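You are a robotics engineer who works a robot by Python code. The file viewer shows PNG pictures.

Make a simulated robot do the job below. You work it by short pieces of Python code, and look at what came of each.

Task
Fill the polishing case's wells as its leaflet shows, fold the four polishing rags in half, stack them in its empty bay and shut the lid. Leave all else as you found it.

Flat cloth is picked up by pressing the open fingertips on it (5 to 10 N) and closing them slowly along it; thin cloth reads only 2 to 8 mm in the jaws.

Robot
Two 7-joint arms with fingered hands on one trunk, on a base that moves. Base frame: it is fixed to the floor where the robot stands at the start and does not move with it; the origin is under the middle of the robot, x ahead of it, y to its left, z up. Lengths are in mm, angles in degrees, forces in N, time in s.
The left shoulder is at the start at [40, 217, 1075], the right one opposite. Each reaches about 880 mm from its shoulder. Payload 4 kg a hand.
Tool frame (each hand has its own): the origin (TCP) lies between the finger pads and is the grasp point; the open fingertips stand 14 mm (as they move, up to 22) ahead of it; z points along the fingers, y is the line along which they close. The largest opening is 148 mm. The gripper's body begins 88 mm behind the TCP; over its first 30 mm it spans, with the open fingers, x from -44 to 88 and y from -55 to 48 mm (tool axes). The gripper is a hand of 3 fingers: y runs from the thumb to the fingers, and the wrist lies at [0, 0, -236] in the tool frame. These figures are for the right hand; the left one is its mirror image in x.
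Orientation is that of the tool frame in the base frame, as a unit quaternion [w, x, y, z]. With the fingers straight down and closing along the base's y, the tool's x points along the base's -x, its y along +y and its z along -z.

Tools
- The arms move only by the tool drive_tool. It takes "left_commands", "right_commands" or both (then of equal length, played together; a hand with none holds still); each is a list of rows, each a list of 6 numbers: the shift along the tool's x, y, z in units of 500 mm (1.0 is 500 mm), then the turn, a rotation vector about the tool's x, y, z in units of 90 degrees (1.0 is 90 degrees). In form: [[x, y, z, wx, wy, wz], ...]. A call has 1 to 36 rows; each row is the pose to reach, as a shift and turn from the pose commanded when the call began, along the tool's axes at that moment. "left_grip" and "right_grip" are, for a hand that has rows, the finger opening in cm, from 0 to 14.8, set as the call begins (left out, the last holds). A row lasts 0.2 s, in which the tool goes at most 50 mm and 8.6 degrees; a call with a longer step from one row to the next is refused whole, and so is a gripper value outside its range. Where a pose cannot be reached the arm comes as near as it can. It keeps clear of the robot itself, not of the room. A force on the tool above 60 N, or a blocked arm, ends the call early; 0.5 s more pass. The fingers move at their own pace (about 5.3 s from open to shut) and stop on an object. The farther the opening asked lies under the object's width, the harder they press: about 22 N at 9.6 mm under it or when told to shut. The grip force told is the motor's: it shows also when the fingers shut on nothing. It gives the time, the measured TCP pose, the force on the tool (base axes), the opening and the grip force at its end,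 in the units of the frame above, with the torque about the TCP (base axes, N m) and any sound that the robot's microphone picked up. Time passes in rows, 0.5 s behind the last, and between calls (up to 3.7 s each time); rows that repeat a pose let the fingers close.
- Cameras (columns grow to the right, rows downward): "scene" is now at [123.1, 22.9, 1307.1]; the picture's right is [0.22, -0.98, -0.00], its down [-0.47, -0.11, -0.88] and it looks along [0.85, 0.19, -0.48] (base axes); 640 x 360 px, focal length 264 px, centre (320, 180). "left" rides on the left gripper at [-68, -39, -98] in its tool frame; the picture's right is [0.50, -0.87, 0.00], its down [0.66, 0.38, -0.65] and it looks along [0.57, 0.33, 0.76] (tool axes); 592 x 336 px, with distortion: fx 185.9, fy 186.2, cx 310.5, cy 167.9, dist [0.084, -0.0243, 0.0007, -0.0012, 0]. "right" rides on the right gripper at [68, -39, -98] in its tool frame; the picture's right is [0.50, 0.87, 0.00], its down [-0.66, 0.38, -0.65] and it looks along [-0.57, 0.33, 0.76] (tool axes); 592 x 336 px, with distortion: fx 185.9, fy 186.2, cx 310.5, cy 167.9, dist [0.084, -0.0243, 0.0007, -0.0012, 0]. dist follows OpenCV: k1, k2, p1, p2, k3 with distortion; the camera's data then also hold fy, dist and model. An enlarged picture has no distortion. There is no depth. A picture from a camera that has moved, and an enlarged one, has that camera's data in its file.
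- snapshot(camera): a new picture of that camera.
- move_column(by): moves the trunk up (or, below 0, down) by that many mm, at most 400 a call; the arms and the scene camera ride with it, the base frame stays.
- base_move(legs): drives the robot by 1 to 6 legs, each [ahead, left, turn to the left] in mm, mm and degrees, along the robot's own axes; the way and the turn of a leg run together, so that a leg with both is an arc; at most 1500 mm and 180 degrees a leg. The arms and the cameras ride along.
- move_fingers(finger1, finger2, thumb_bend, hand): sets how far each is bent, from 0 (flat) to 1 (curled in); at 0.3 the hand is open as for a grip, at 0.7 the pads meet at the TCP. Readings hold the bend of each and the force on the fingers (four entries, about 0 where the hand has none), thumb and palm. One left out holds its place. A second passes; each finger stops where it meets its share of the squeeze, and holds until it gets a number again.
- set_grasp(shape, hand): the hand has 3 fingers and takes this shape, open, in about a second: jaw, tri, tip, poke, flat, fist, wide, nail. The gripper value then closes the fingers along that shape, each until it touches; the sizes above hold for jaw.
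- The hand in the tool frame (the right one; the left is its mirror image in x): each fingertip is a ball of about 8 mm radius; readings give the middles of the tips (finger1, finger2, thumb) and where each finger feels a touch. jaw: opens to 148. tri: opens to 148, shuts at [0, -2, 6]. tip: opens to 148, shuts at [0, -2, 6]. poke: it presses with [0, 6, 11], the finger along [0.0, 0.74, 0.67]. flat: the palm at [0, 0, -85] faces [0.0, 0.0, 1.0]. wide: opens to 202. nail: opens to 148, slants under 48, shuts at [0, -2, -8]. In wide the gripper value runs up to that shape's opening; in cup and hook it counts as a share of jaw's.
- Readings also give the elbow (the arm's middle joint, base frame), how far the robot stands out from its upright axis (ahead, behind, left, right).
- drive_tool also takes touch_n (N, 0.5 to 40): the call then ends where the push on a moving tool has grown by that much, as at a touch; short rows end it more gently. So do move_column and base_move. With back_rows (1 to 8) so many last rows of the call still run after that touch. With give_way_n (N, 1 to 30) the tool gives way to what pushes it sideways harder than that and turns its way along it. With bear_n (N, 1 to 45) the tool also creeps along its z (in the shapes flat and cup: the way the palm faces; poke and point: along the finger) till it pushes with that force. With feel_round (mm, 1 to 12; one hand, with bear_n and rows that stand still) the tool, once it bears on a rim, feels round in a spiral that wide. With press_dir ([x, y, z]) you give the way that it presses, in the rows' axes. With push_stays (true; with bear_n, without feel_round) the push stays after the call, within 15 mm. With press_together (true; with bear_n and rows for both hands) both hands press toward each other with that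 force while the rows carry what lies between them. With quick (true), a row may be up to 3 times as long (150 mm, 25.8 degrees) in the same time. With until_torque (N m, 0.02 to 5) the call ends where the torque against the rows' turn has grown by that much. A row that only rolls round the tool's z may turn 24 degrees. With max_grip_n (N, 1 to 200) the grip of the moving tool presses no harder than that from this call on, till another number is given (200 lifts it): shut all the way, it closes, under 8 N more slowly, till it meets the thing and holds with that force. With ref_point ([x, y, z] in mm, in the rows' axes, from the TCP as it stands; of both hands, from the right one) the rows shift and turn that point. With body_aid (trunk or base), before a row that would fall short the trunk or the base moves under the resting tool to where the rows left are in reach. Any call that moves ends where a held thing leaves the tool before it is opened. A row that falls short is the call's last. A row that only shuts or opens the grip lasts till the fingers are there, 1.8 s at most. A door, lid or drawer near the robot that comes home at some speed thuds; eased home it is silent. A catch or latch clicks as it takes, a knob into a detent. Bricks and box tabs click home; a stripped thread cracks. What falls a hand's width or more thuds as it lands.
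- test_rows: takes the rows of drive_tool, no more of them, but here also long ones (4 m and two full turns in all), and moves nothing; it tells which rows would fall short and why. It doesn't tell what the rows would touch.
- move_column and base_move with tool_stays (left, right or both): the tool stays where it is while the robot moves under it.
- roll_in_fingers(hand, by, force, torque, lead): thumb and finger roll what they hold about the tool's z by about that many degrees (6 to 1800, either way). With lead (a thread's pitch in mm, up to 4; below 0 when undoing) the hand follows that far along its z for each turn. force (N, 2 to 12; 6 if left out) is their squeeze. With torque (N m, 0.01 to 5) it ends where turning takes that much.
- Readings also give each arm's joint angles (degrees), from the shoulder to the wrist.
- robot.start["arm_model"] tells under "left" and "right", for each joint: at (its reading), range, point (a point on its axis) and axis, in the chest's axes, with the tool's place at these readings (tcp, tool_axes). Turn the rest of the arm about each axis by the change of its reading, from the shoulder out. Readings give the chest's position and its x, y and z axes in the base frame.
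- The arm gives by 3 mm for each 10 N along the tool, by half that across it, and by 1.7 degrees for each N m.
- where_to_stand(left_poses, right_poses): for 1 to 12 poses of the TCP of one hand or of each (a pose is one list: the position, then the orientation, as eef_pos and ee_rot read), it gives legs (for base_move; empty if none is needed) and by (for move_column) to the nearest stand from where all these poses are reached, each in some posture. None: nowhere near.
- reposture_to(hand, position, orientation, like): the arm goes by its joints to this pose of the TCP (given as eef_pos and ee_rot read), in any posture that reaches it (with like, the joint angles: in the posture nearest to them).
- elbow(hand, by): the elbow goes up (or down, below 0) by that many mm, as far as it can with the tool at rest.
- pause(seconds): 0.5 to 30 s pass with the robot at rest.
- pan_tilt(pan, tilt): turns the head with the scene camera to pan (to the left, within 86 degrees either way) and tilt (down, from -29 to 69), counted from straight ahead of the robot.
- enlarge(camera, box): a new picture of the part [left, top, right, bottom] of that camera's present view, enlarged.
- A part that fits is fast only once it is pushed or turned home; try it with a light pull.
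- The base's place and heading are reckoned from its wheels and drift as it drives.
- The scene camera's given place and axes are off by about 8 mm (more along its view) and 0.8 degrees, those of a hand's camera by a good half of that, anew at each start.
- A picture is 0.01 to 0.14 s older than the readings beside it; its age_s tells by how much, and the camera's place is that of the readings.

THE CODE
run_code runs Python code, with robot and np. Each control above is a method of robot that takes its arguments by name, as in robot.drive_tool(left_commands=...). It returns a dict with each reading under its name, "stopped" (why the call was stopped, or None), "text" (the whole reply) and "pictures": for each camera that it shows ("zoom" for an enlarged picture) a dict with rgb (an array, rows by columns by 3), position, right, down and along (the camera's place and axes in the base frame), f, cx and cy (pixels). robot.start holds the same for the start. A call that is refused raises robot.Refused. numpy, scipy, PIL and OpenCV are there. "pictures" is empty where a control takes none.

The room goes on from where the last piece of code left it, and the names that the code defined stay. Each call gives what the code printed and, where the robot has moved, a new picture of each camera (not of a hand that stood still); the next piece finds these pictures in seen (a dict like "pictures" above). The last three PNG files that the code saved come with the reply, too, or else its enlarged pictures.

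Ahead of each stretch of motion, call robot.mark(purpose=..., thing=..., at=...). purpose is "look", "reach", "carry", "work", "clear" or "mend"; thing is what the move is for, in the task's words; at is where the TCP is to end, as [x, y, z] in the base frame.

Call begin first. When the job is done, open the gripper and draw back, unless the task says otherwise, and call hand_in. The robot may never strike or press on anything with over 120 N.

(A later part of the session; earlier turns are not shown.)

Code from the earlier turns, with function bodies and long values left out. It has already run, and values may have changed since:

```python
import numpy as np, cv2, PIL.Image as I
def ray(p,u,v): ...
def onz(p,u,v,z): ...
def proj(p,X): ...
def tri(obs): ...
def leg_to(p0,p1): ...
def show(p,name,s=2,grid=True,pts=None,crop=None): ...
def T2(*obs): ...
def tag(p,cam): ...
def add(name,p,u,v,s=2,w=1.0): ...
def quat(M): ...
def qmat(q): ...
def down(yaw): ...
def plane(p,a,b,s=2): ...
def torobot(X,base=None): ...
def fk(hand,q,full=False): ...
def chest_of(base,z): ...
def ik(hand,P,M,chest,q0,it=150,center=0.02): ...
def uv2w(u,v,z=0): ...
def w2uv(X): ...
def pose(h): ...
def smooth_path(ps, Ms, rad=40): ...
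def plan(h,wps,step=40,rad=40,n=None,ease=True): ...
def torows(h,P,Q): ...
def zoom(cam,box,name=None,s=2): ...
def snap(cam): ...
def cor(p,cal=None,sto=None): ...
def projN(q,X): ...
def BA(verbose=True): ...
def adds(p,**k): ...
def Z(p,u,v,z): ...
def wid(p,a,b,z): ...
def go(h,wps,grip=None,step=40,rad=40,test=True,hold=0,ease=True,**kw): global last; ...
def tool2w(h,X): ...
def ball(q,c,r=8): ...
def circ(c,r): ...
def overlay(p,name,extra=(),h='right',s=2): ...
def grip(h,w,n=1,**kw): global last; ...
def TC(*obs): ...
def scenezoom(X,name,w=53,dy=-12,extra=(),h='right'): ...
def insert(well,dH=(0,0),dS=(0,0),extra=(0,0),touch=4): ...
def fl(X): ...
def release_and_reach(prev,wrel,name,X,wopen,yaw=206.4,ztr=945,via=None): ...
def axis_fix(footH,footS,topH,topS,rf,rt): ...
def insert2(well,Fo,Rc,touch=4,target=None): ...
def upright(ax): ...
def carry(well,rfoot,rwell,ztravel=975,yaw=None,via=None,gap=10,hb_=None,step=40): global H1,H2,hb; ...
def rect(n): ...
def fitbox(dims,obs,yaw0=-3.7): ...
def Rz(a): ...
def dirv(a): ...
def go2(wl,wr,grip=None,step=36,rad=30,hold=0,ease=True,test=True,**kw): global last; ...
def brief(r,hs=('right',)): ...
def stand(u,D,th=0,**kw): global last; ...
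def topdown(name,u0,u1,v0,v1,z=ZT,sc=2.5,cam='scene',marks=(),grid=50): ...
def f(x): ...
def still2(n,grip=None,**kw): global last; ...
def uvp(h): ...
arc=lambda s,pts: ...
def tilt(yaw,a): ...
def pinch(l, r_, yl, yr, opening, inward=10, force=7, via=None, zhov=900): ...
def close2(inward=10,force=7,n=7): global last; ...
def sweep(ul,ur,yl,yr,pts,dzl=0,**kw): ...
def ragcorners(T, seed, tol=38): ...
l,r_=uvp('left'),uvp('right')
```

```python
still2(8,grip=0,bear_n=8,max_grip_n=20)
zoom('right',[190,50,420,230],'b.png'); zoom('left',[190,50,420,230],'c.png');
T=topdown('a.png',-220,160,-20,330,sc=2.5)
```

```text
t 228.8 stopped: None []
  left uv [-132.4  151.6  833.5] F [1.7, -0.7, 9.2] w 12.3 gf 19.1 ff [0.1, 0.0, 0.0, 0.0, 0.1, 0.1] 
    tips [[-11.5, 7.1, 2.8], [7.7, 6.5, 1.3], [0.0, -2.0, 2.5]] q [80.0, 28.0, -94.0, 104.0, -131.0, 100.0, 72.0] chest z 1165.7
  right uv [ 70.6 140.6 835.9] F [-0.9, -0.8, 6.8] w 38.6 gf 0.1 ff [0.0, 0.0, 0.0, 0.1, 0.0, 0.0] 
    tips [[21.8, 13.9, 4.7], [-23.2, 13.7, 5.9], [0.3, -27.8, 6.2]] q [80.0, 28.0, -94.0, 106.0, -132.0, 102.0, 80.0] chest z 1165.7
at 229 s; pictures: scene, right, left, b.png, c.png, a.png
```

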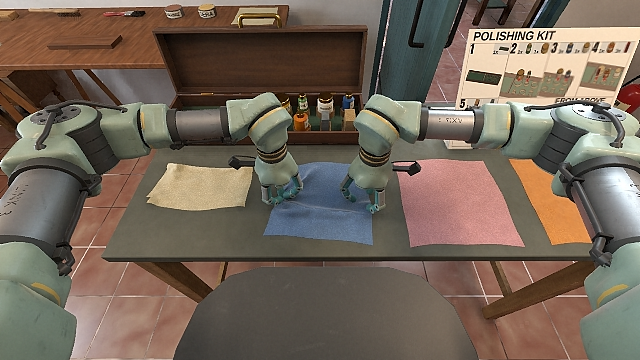

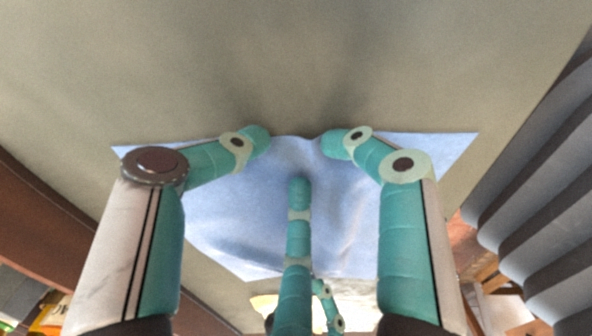

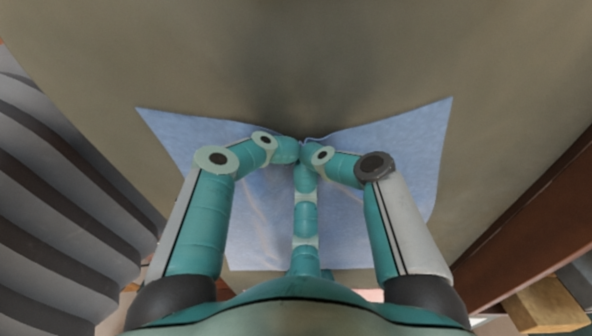

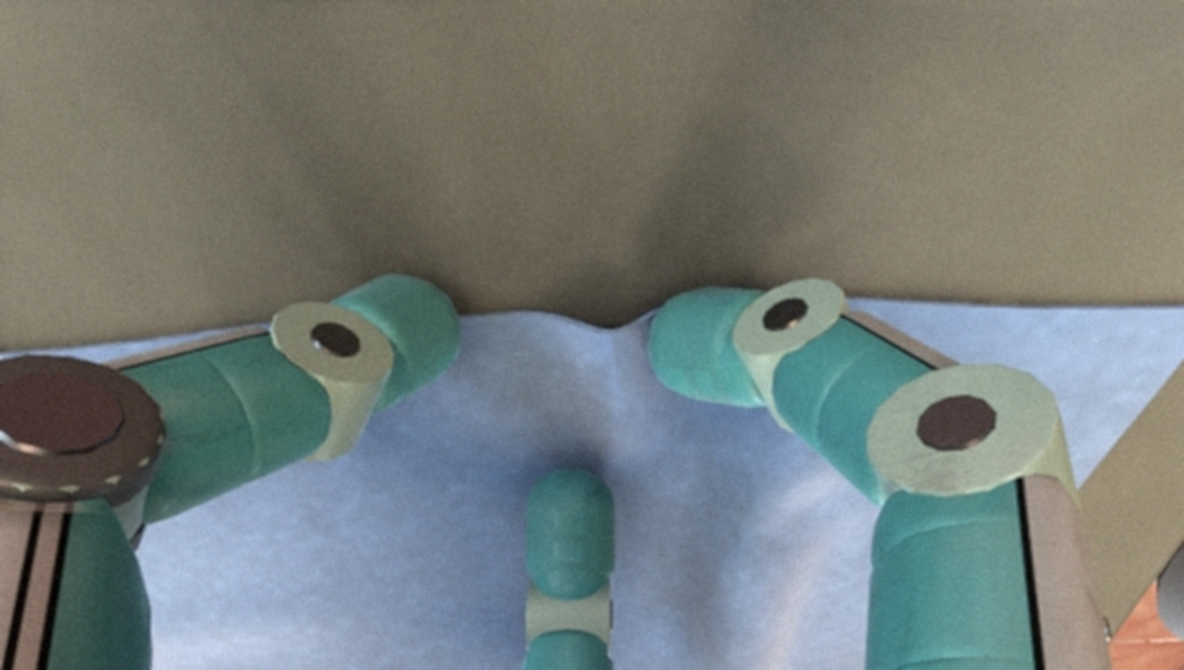

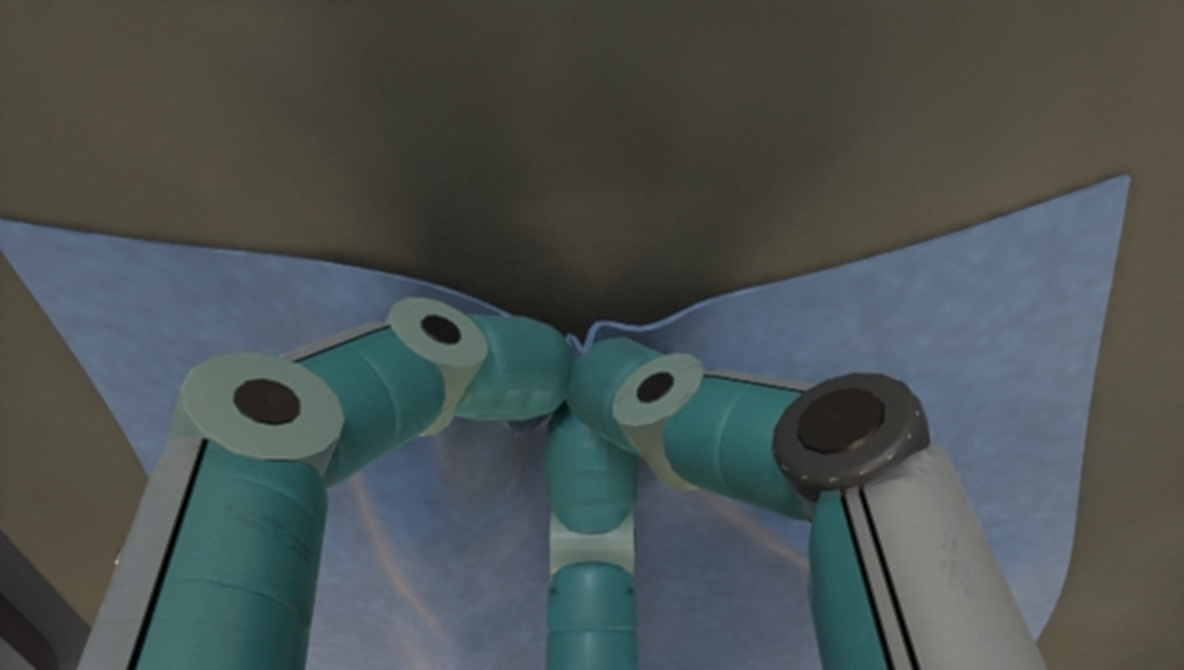

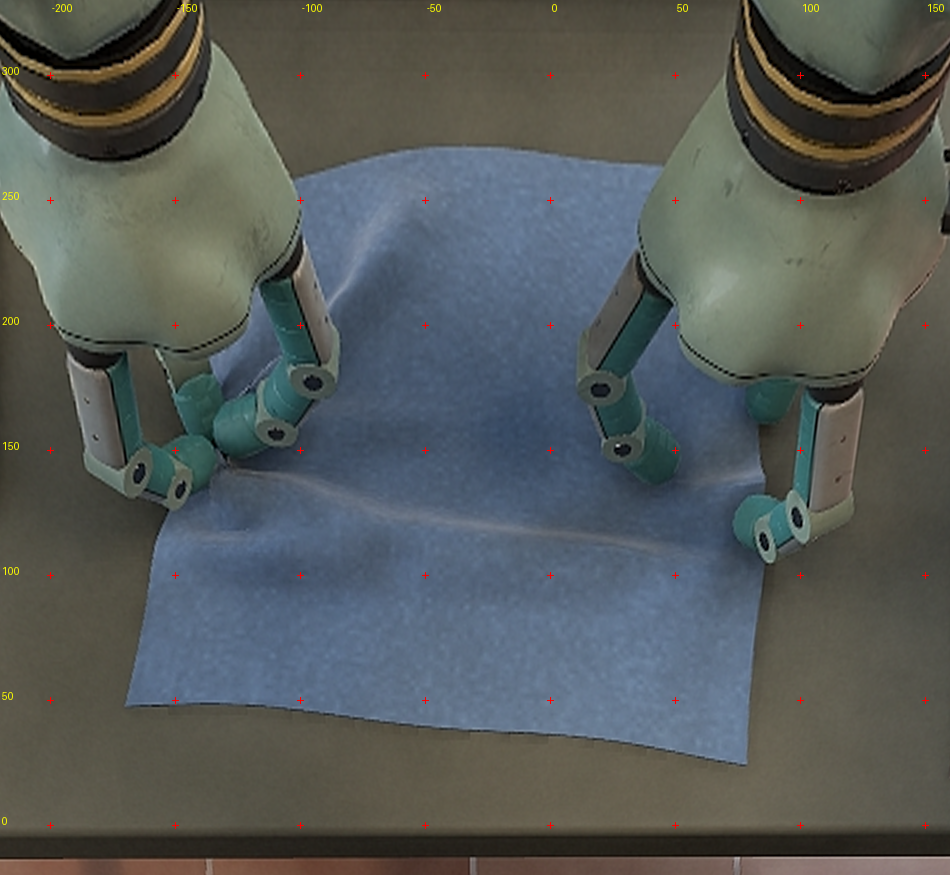

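```python
last=robot.drive_tool(right_commands=[[0]*6]*6,right_grip=0,bear_n=7,max_grip_n=20); brief(last,('right',)); print(last['right_bend'])
zoom('right',[190,50,420,230],'b.png');
```

```text
t 230.2 stopped: None []
  right uv [ 70.3 141.  836.2] F [-0.9, 0.4, 7.2] w 39.0 gf 0.1 ff [0.1, 0.0, 0.0, 0.0, 0.0, 0.0] 
    tips [[25.9, 12.2, 5.8], [-24.1, 13.5, 6.2], [0.3, -27.8, 6.2]] q [80.0, 28.0, -94.0, 106.0, -132.0, 102.0, 80.0] chest z 1165.8
[0.59, 0.59, 0.6]
at 230 s; pictures: scene, b.png
```

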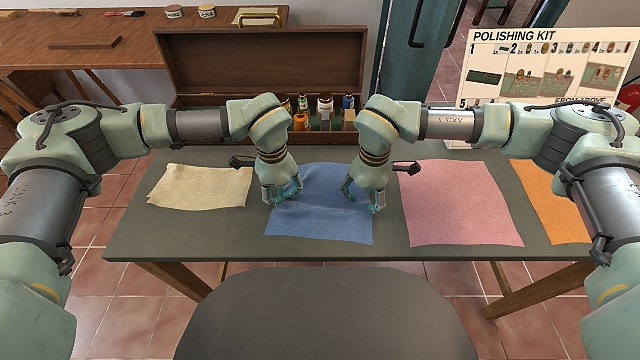

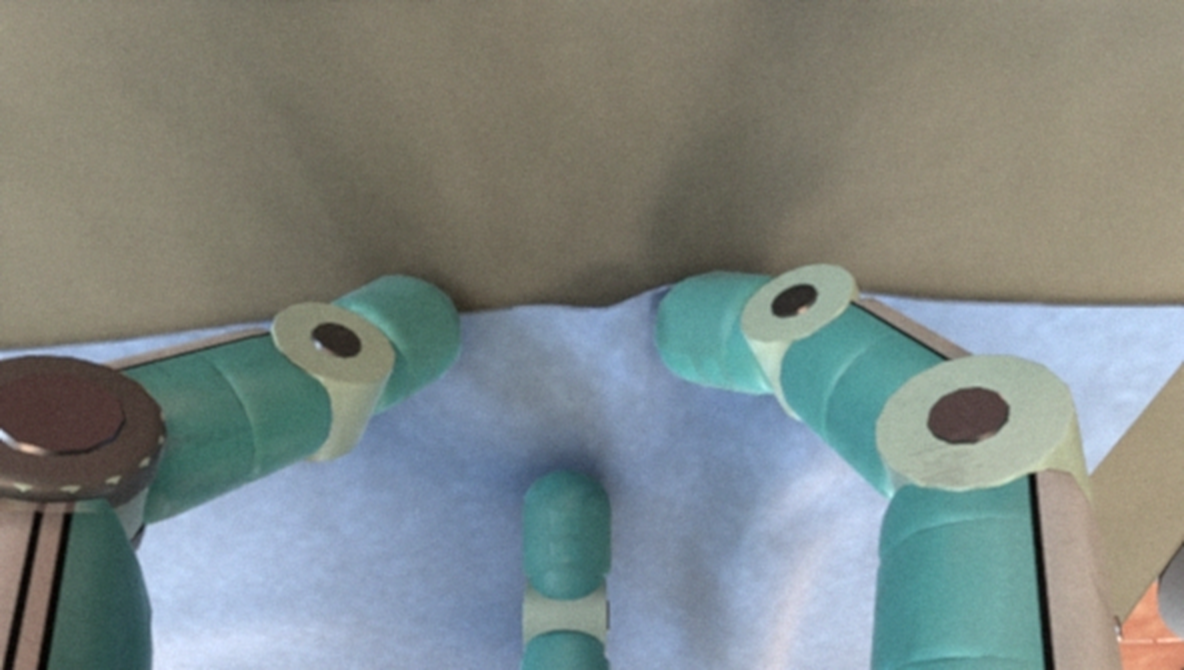

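```python
r_=uvp('right')
go('right',[uv2w(r_[0],r_[1],848),uv2w(56,141,850),uv2w(56,141,841)],grip=64,step=5,rad=4)
last=robot.drive_tool(right_commands=[[0]*6]*5,bear_n=8); brief(last,('right',))
last=robot.drive_tool(right_commands=[[0]*6]*10,right_grip=0,bear_n=8,max_grip_n=20); brief(last,('left','right'))
zoom('right',[190,50,420,230],'b.png');T=topdown('a.png',-220,160,-20,330,sc=2.5)
```

```text
t 232.2 stopped: None []
  right uv [ 56.7 141.3 837.6] F [0.2, 0.3, 0.2] w 63.0 gf 0.1 ff [0.1, 0.0, 0.0, 0.0, 0.0, 0.1] 
    tips [[35.0, 20.0, 5.8], [-34.7, 19.7, 6.5], [0.1, -40.3, 5.9]] q [80.0, 26.0, -94.0, 105.0, -133.0, 102.0, 81.0] chest z 1165.7
t 233.7 stopped: None []
  right uv [ 56.6 141.3 836.1] F [0.3, -0.5, 7.0] w 65.3 gf 0.1 ff [0.0, 0.1, 0.0, 0.0, 0.1, 0.1] 
    tips [[35.0, 20.0, 5.8], [-34.2, 20.3, 6.3], [-0.2, -39.5, 4.7]] q [80.0, 26.0, -94.0, 105.0, -132.0, 102.0, 81.0] chest z 1165.7
t 237.0 stopped: None []
  left uv [-132.3  151.6  833.6] F [0.6, -0.5, 7.9] w 12.3 gf 19.6 ff [0.0, 0.1, 0.0, 0.0, 0.0, 0.0] 
    tips [[-11.5, 7.1, 2.8], [7.7, 6.5, 1.3], [0.0, -2.0, 2.5]] q [80.0, 28.0, -94.0, 104.0, -131.0, 100.0, 72.0] chest z 1165.7
  right uv [ 57.7 142.1 832.2] F [2.0, 1.0, 7.5] w 16.3 gf 19.6 ff [0.0, 0.1, 0.0, 0.0, 0.1, 0.0] 
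    tips [[8.1, 5.0, 2.7], [-6.8, 4.1, 0.3], [0.3, -7.8, 2.5]] q [80.0, 26.0, -94.0, 105.0, -133.0, 102.0, 81.0] chest z 1165.7
at 237 s; pictures: scene, right, b.png, a.png
```

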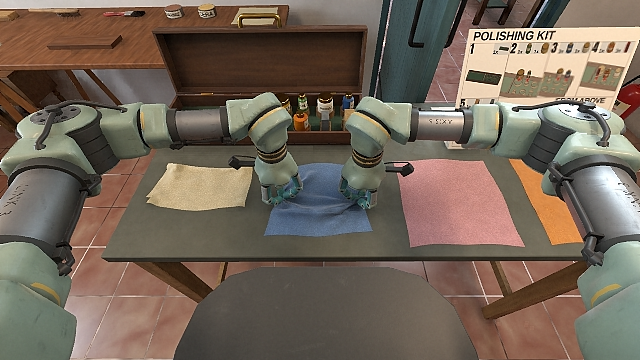

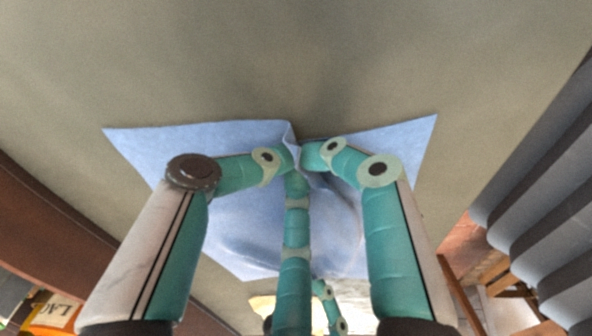

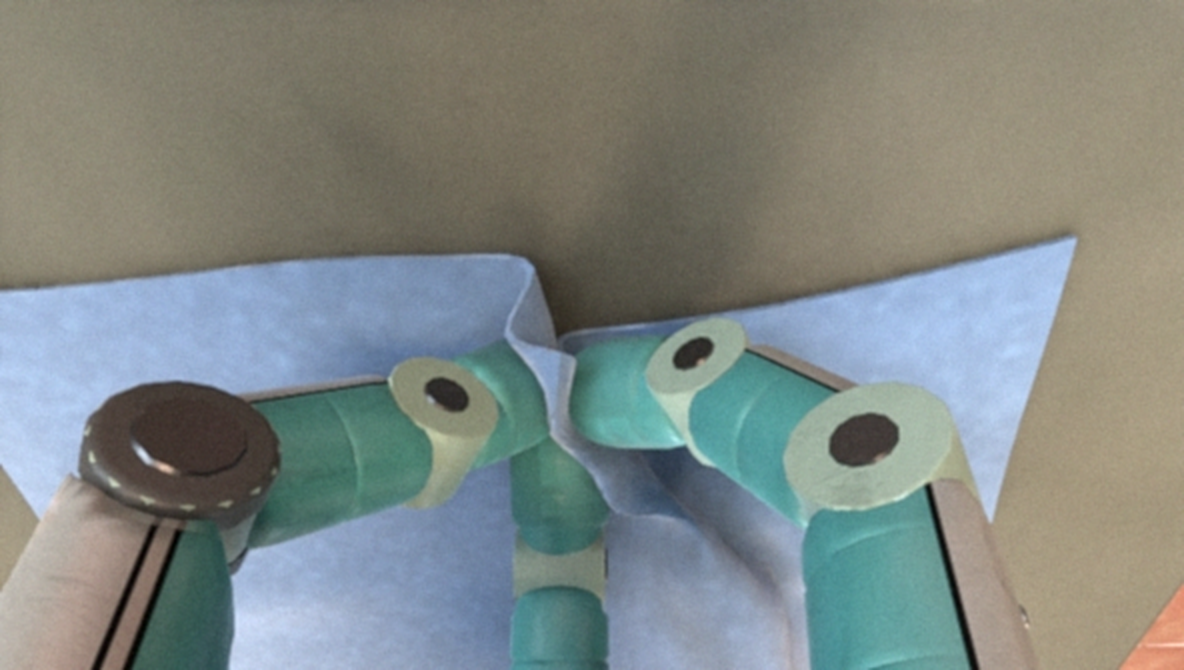

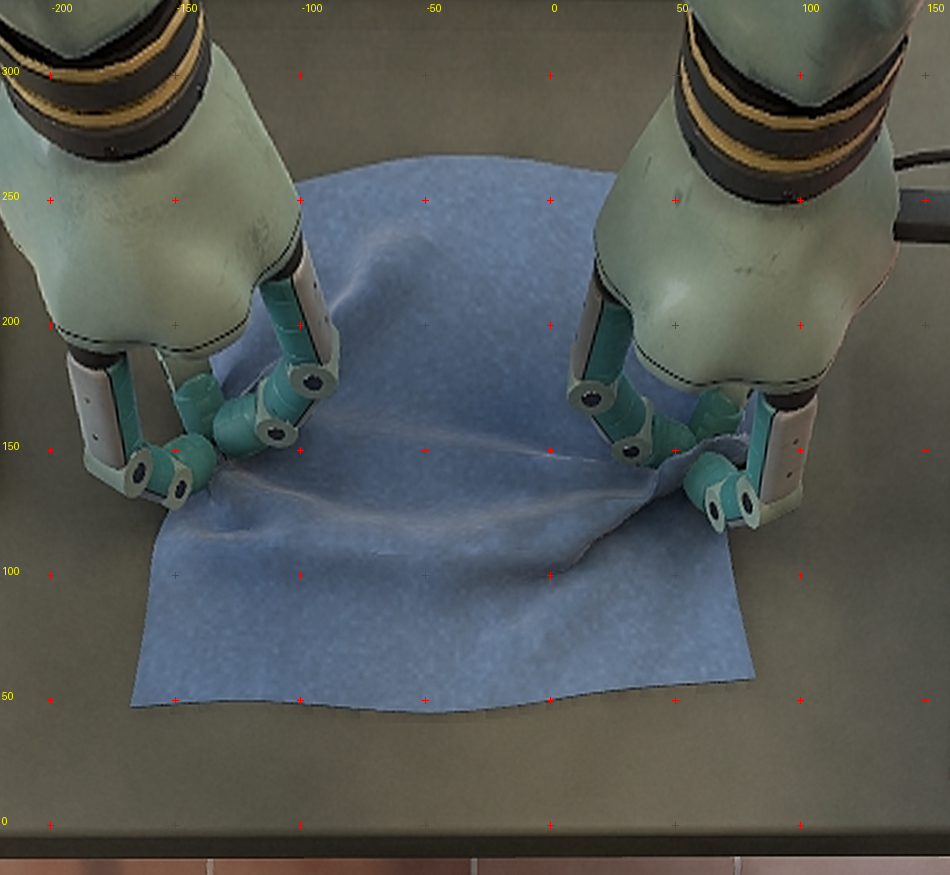

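```python
robot.mark(purpose="work", thing="blue polishing rag", at=fl(uv2w(58,230,848)))
l,r_=uvp('left'),uvp('right')
go2([uv2w(l[0]+1,l[1]-3,900),(uv2w(-128,120,985),tilt(300,0)),(uv2w(-128,55,985),tilt(300,-8))],[uv2w(r_[0]-1,r_[1],900),(uv2w(58,120,985),tilt(240,0)),(uv2w(58,55,985),tilt(240,-8))],step=28,rad=30)
KS=zoom('scene',[240,130,420,280],'a.png'); KR=zoom('right',[170,20,440,250],'b.png'); KL=zoom('left',[170,20,440,250],'c.png')
```

```text
t 239.5 stopped: None []
  left uv [-128.7   55.6  981.8] F [0.0, 0.5, 0.6] w 11.2 gf 19.3 ff [0.0, 0.1, 0.0, 0.0, 0.0, 0.0] 
    tips [[-11.6, 7.3, 3.3], [7.5, 4.5, 1.2], [0.2, -2.2, 2.4]] q [94.0, 30.0, -84.0, 120.0, -115.0, 117.0, 81.0] chest z 1165.7
  right uv [ 57.6  54.9 982.1] F [0.5, 1.7, 0.5] w 13.4 gf 19.6 ff [0.1, 0.0, 0.0, 0.0, 0.0, 0.1] 
    tips [[8.1, 5.0, 2.7], [-7.2, 2.6, 2.1], [0.1, -8.3, 3.5]] q [93.0, 28.0, -84.0, 119.0, -115.0, 117.0, 82.0] chest z 1165.7
at 242 s; pictures: scene, right, left, a.png, b.png, c.png
```

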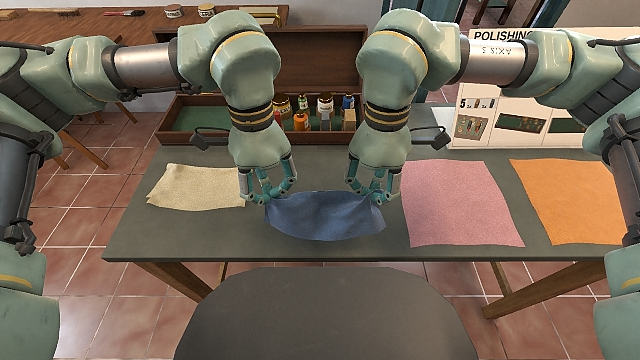

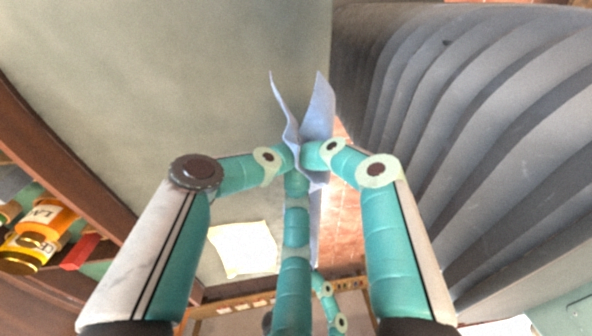

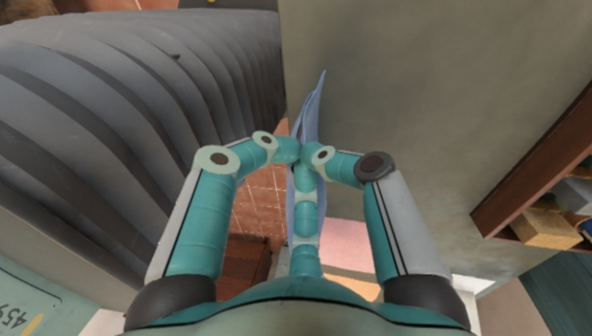

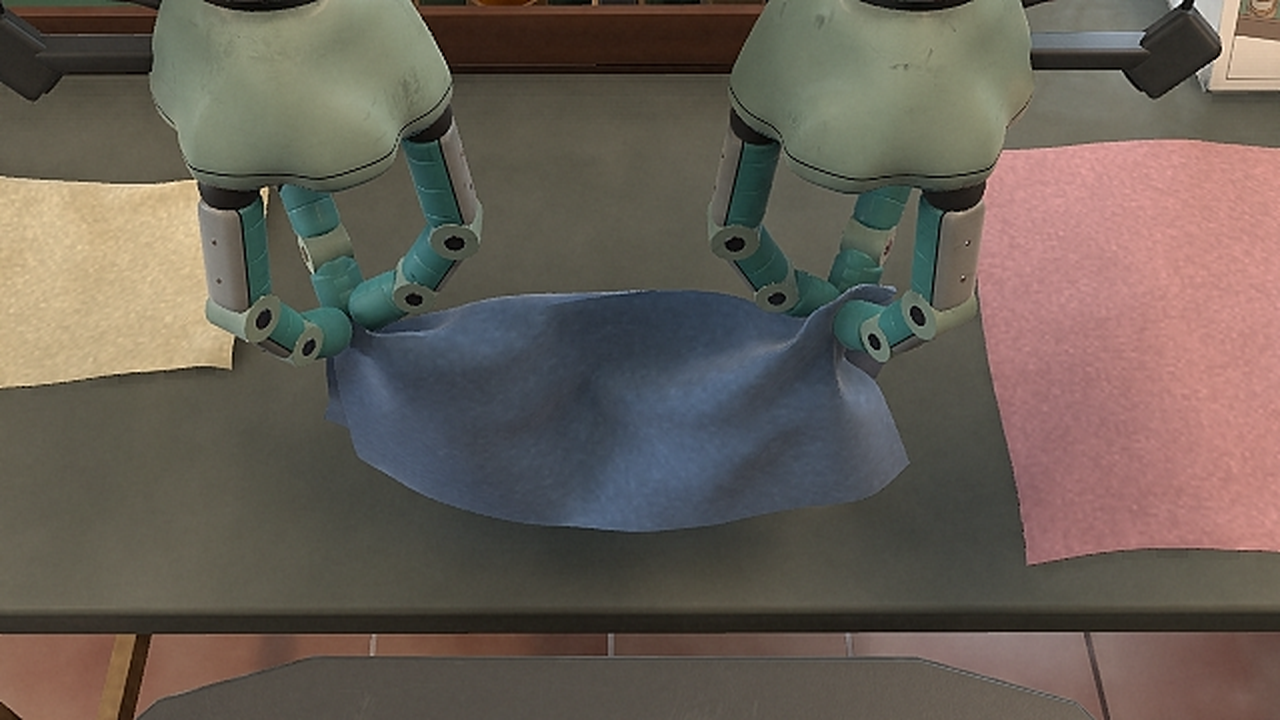

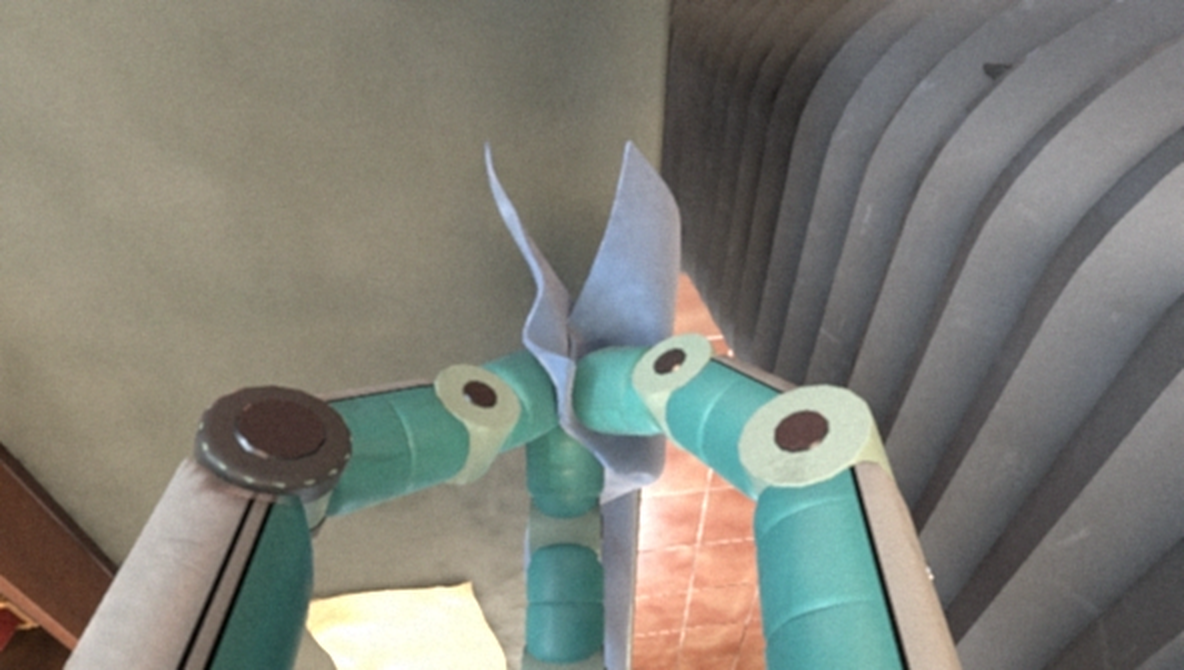

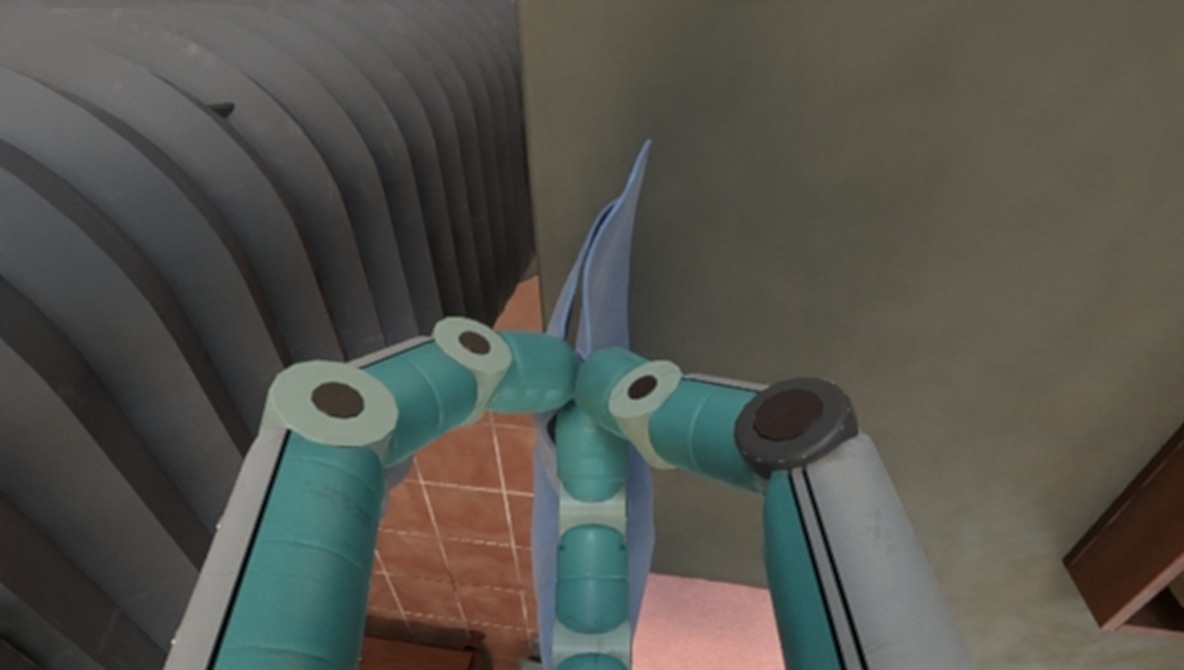

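```python
sweep(-128,58,300,240,[(62,948,-12),(115,920,-15),(180,890,-15),(232,850,-15)],step=22,rad=25)
def letgo(thing,yl,yr,nextw,opening=64,ul=None,ur=None):
    l,r_=uvp('left'),uvp('right')
    robot.mark(purpose="clear", thing=thing, at=fl(uv2w(r_[0],200,940)))
    still2(1,grip=nextw)
    go2([(uv2w(l[0],l[1]+3,895),tilt(yl,-8)),(uv2w(ul or l[0],190,945),tilt(yl,0))],[(uv2w(r_[0],r_[1]+3,895),tilt(yr,-8)),(uv2w(ur or r_[0],190,945),tilt(yr,0))],grip=opening,step=30,rad=25)
T=topdown('b.png',-220,160,-20,330,sc=2.5)
letgo("blue polishing rag",300,240,44,ul=-122,ur=68)
T=topdown('a.png',-220,450,-20,330,sc=2)
```

```text
t 244.7 stopped: None []
  left uv [-127.8  231.9  850. ] F [-0.3, -0.6, 0.8] w 9.9 gf 19.7 ff [0.0, 0.0, 0.0, 0.0, 0.0, 0.0] 
    tips [[-11.6, 7.3, 3.3], [7.5, 4.5, 1.2], [0.2, -2.2, 2.4]] q [85.0, 15.0, -98.0, 62.0, -114.0, 109.0, 42.0] chest z 1165.7
  right uv [ 57.5 232.5 850.1] F [-0.1, 1.1, 0.8] w 13.4 gf 20.4 ff [0.0, 0.0, 0.0, 0.0, 0.1, 0.1] 
    tips [[8.1, 5.0, 2.7], [-7.2, 2.6, 2.1], [0.1, -8.3, 3.5]] q [85.0, 13.0, -98.0, 61.0, -114.0, 109.0, 42.0] chest z 1165.7
t 245.8 stopped: None []
  left uv [-127.6  232.3  849.8] F [-0.4, -0.5, 0.9] w 43.4 gf 0.1 ff [0.1, 0.0, 0.0, 0.0, 0.1, 0.0] 
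    tips [[-26.3, 15.3, 5.9], [25.5, 15.3, 6.0], [0.0, -30.6, 6.8]] q [85.0, 15.0, -98.0, 62.0, -114.0, 109.0, 42.0] chest z 1165.7
  right uv [ 57.3 232.4 849.5] F [-0.2, 1.0, 0.8] w 43.5 gf 0.2 ff [0.1, 0.0, 0.0, 0.0, 0.0, 0.0] 
    tips [[26.3, 15.3, 5.7], [-25.8, 15.0, 6.5], [-0.4, -29.9, 5.7]] q [85.0, 13.0, -98.0, 61.0, -114.0, 109.0, 42.0] chest z 1165.7
t 247.4 stopped: None []
  left uv [-122.9  190.2  944.8] F [-0.3, 0.2, -0.2] w 63.4 gf 0.0 ff [0.0, 0.1, 0.0, 0.0, 0.0, 0.0] 
    tips [[-35.4, 20.0, 5.9], [34.7, 20.1, 5.6], [-0.1, -40.1, 6.2]] q [94.0, 26.0, -92.0, 96.0, -121.0, 108.0, 66.0] chest z 1165.7
  right uv [ 68.4 190.2 945. ] F [-0.5, 0.2, 0.1] w 63.0 gf 0.0 ff [0.1, 0.1, 0.0, 0.1, 0.0, 0.0] 
    tips [[34.6, 20.0, 5.4], [-33.7, 20.2, 6.2], [0.8, -40.1, 6.6]] q [94.0, 26.0, -93.0, 97.0, -121.0, 107.0, 66.0] chest z 1165.7
at 247 s; pictures: scene, right, left, b.png, a.png
```

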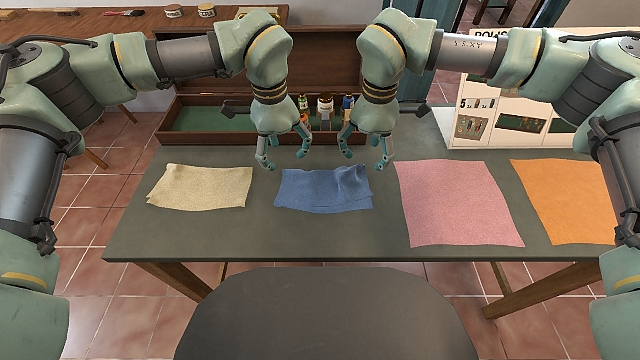

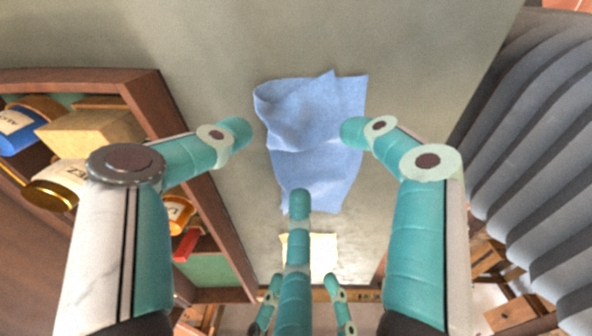

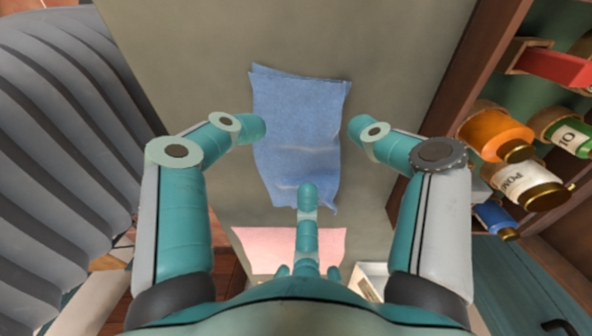

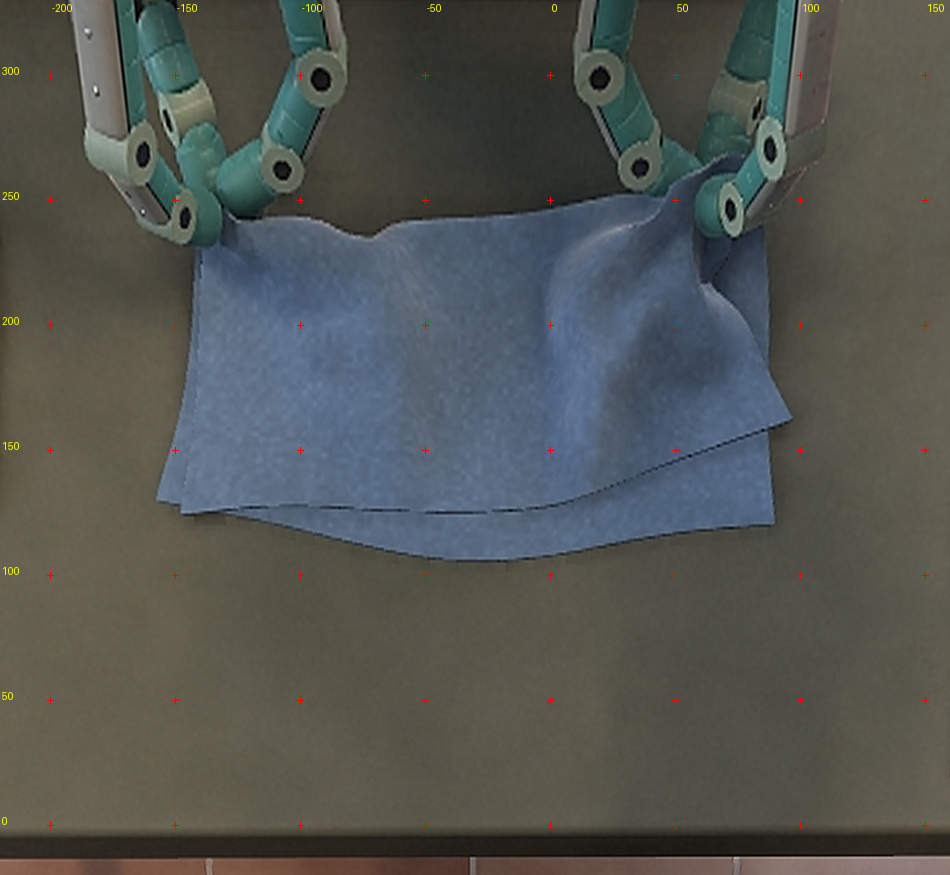

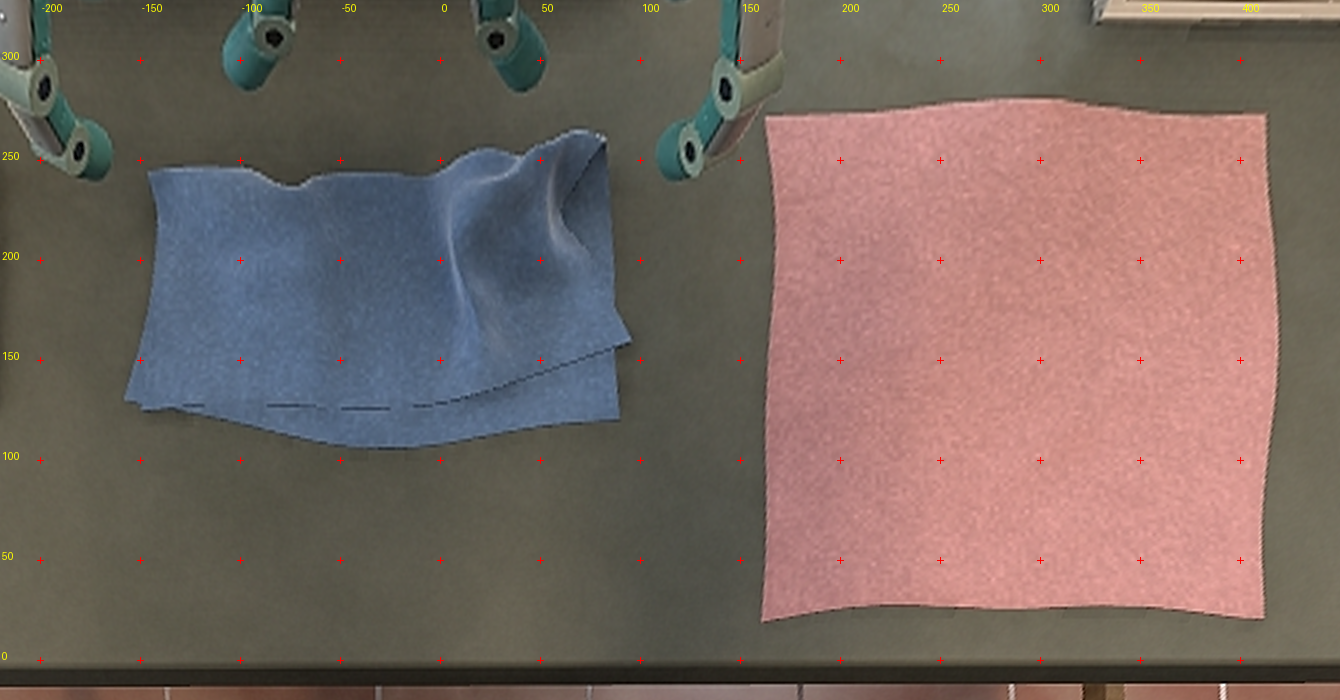

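```python
def tipto(h,k,u,v,zc,M):
    # TCP that puts the middle of fingertip k at (u,v,zc)
    return (uv2w(u,v,zc)-M@np.array(last[h+'_fingertips'][k],float),M)
M=tilt(240,15)
robot.mark(purpose="mend", thing="blue polishing rag", at=fl(tipto('right',0,73,134,831,M)[0]))
go('right',[tipto('right',0,72,174,865,M),tipto('right',0,72,172,831,M)],step=25,rad=20)
go('right',[tipto('right',0,74,134,831,M)],step=8,ease=False)
zoom('right',[190,50,420,230],'b.png');T=topdown('a.png',-220,160,-20,330,sc=2.5)
```

```text
t 249.0 stopped: None []
  right uv [ 52.7 203.5 846. ] F [0.1, -0.2, 0.2] w 63.0 gf 0.1 ff [0.0, 0.0, 0.0, 0.0, 0.1, 0.0] 
    tips [[34.6, 20.0, 5.4], [-33.7, 20.2, 6.2], [0.8, -40.1, 6.6]] q [82.0, 25.0, -96.0, 104.0, -144.0, 98.0, 83.0] chest z 1163.4
t 250.6 stopped: None []
  right uv [ 54.  166.6 845. ] F [0.0, 1.2, 3.0] w 63.2 gf 0.1 ff [0.0, 0.1, 0.0, 0.1, 0.0, 0.0] 
    tips [[34.1, 18.9, 5.2], [-33.7, 20.2, 6.2], [0.8, -40.1, 6.6]] q [82.0, 27.0, -97.0, 113.0, -147.0, 100.0, 88.0] chest z 1163.5
at 251 s; pictures: scene, right, b.png, a.png
```

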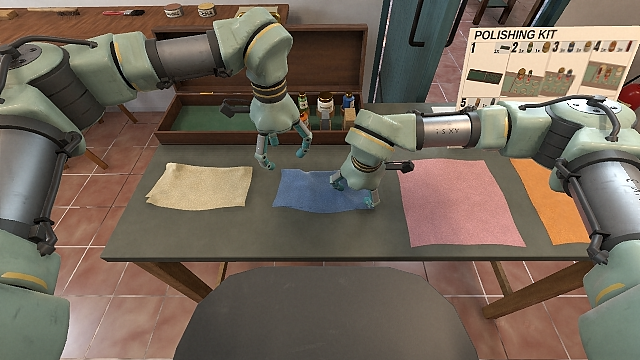

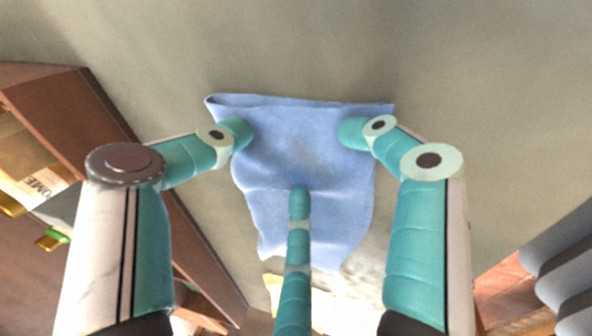

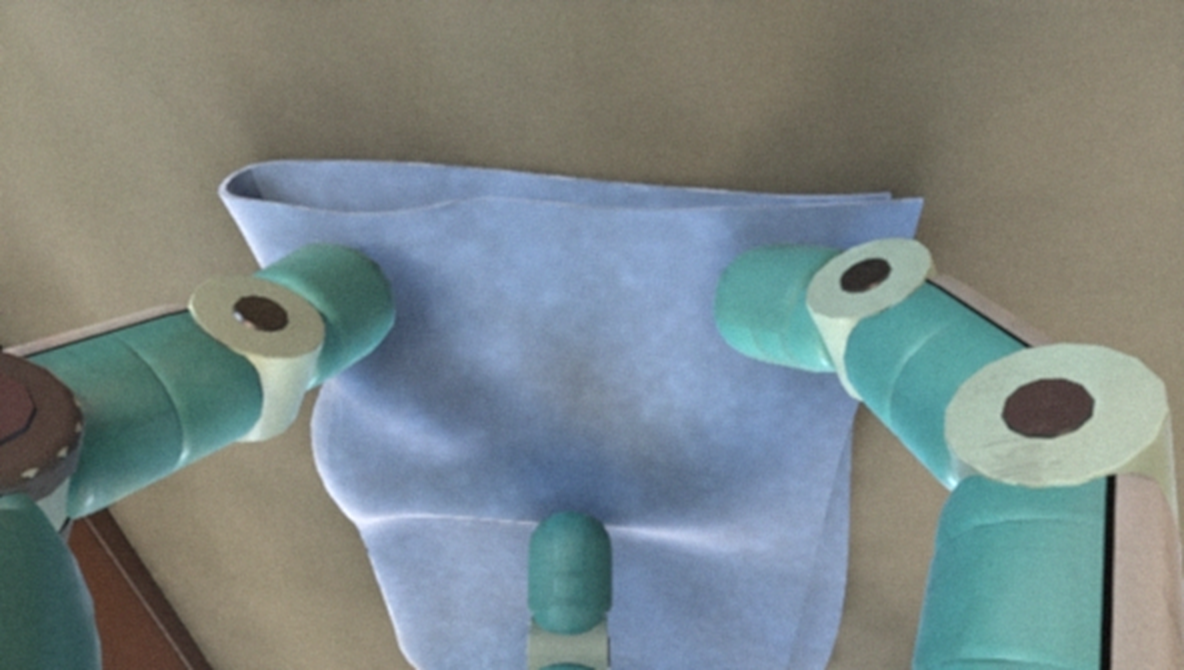

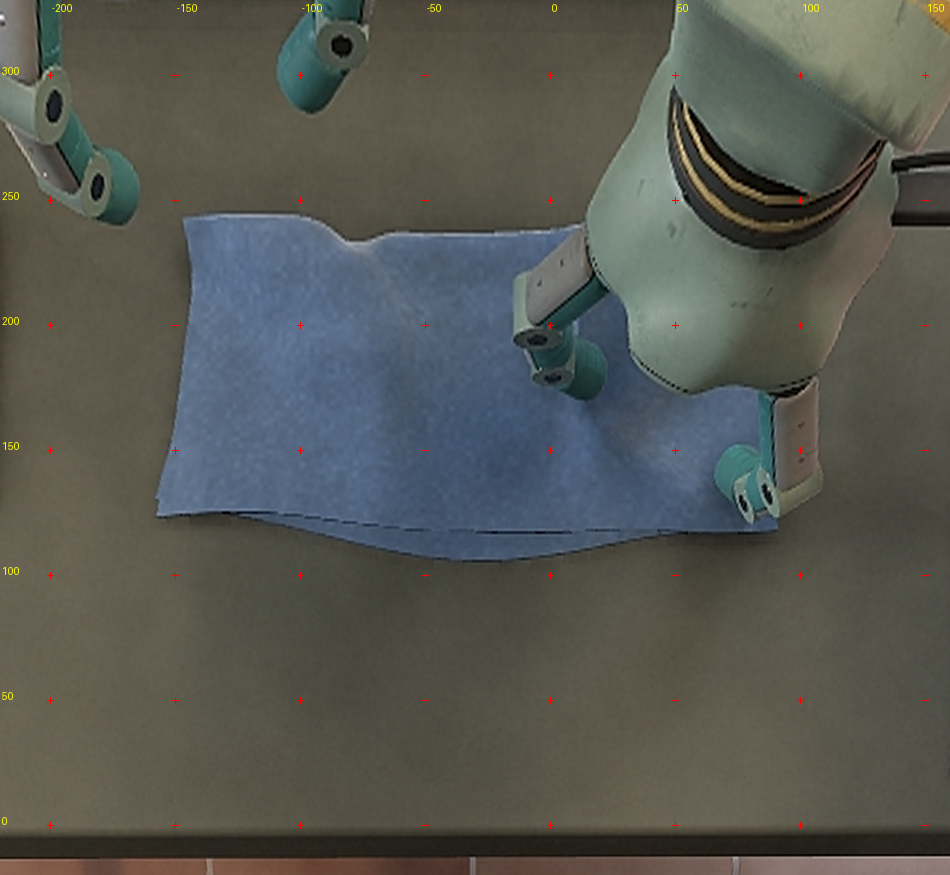

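```python
robot.mark(purpose="clear", thing="blue polishing rag", at=fl(uv2w(72,170,930)))
r_=uvp('right')
go('right',[uv2w(r_[0],r_[1],875),(uv2w(72,170,930),tilt(240,0))],step=30,rad=15)
robot.mark(purpose="reach", thing="pink polishing rag", at=fl(uv2w(391,148,836)))
stand(288,320)
T=topdown('a.png',120,780,-20,330,sc=2)
```

```text
t 252.2 stopped: None []
  right uv [ 71.9 169.2 928.7] F [0.0, 0.3, 0.0] w 63.2 gf 0.0 ff [0.1, 0.1, 0.1, 0.0, 0.1, 0.1] 
    tips [[35.1, 19.6, 5.6], [-33.7, 20.2, 6.2], [0.8, -40.1, 6.6]] q [91.0, 28.0, -91.0, 102.0, -124.0, 108.0, 69.0] chest z 1163.4
base None [ 287.2 -320. ] heading off -0.3
at 254 s; pictures: scene, right, left, a.png
```

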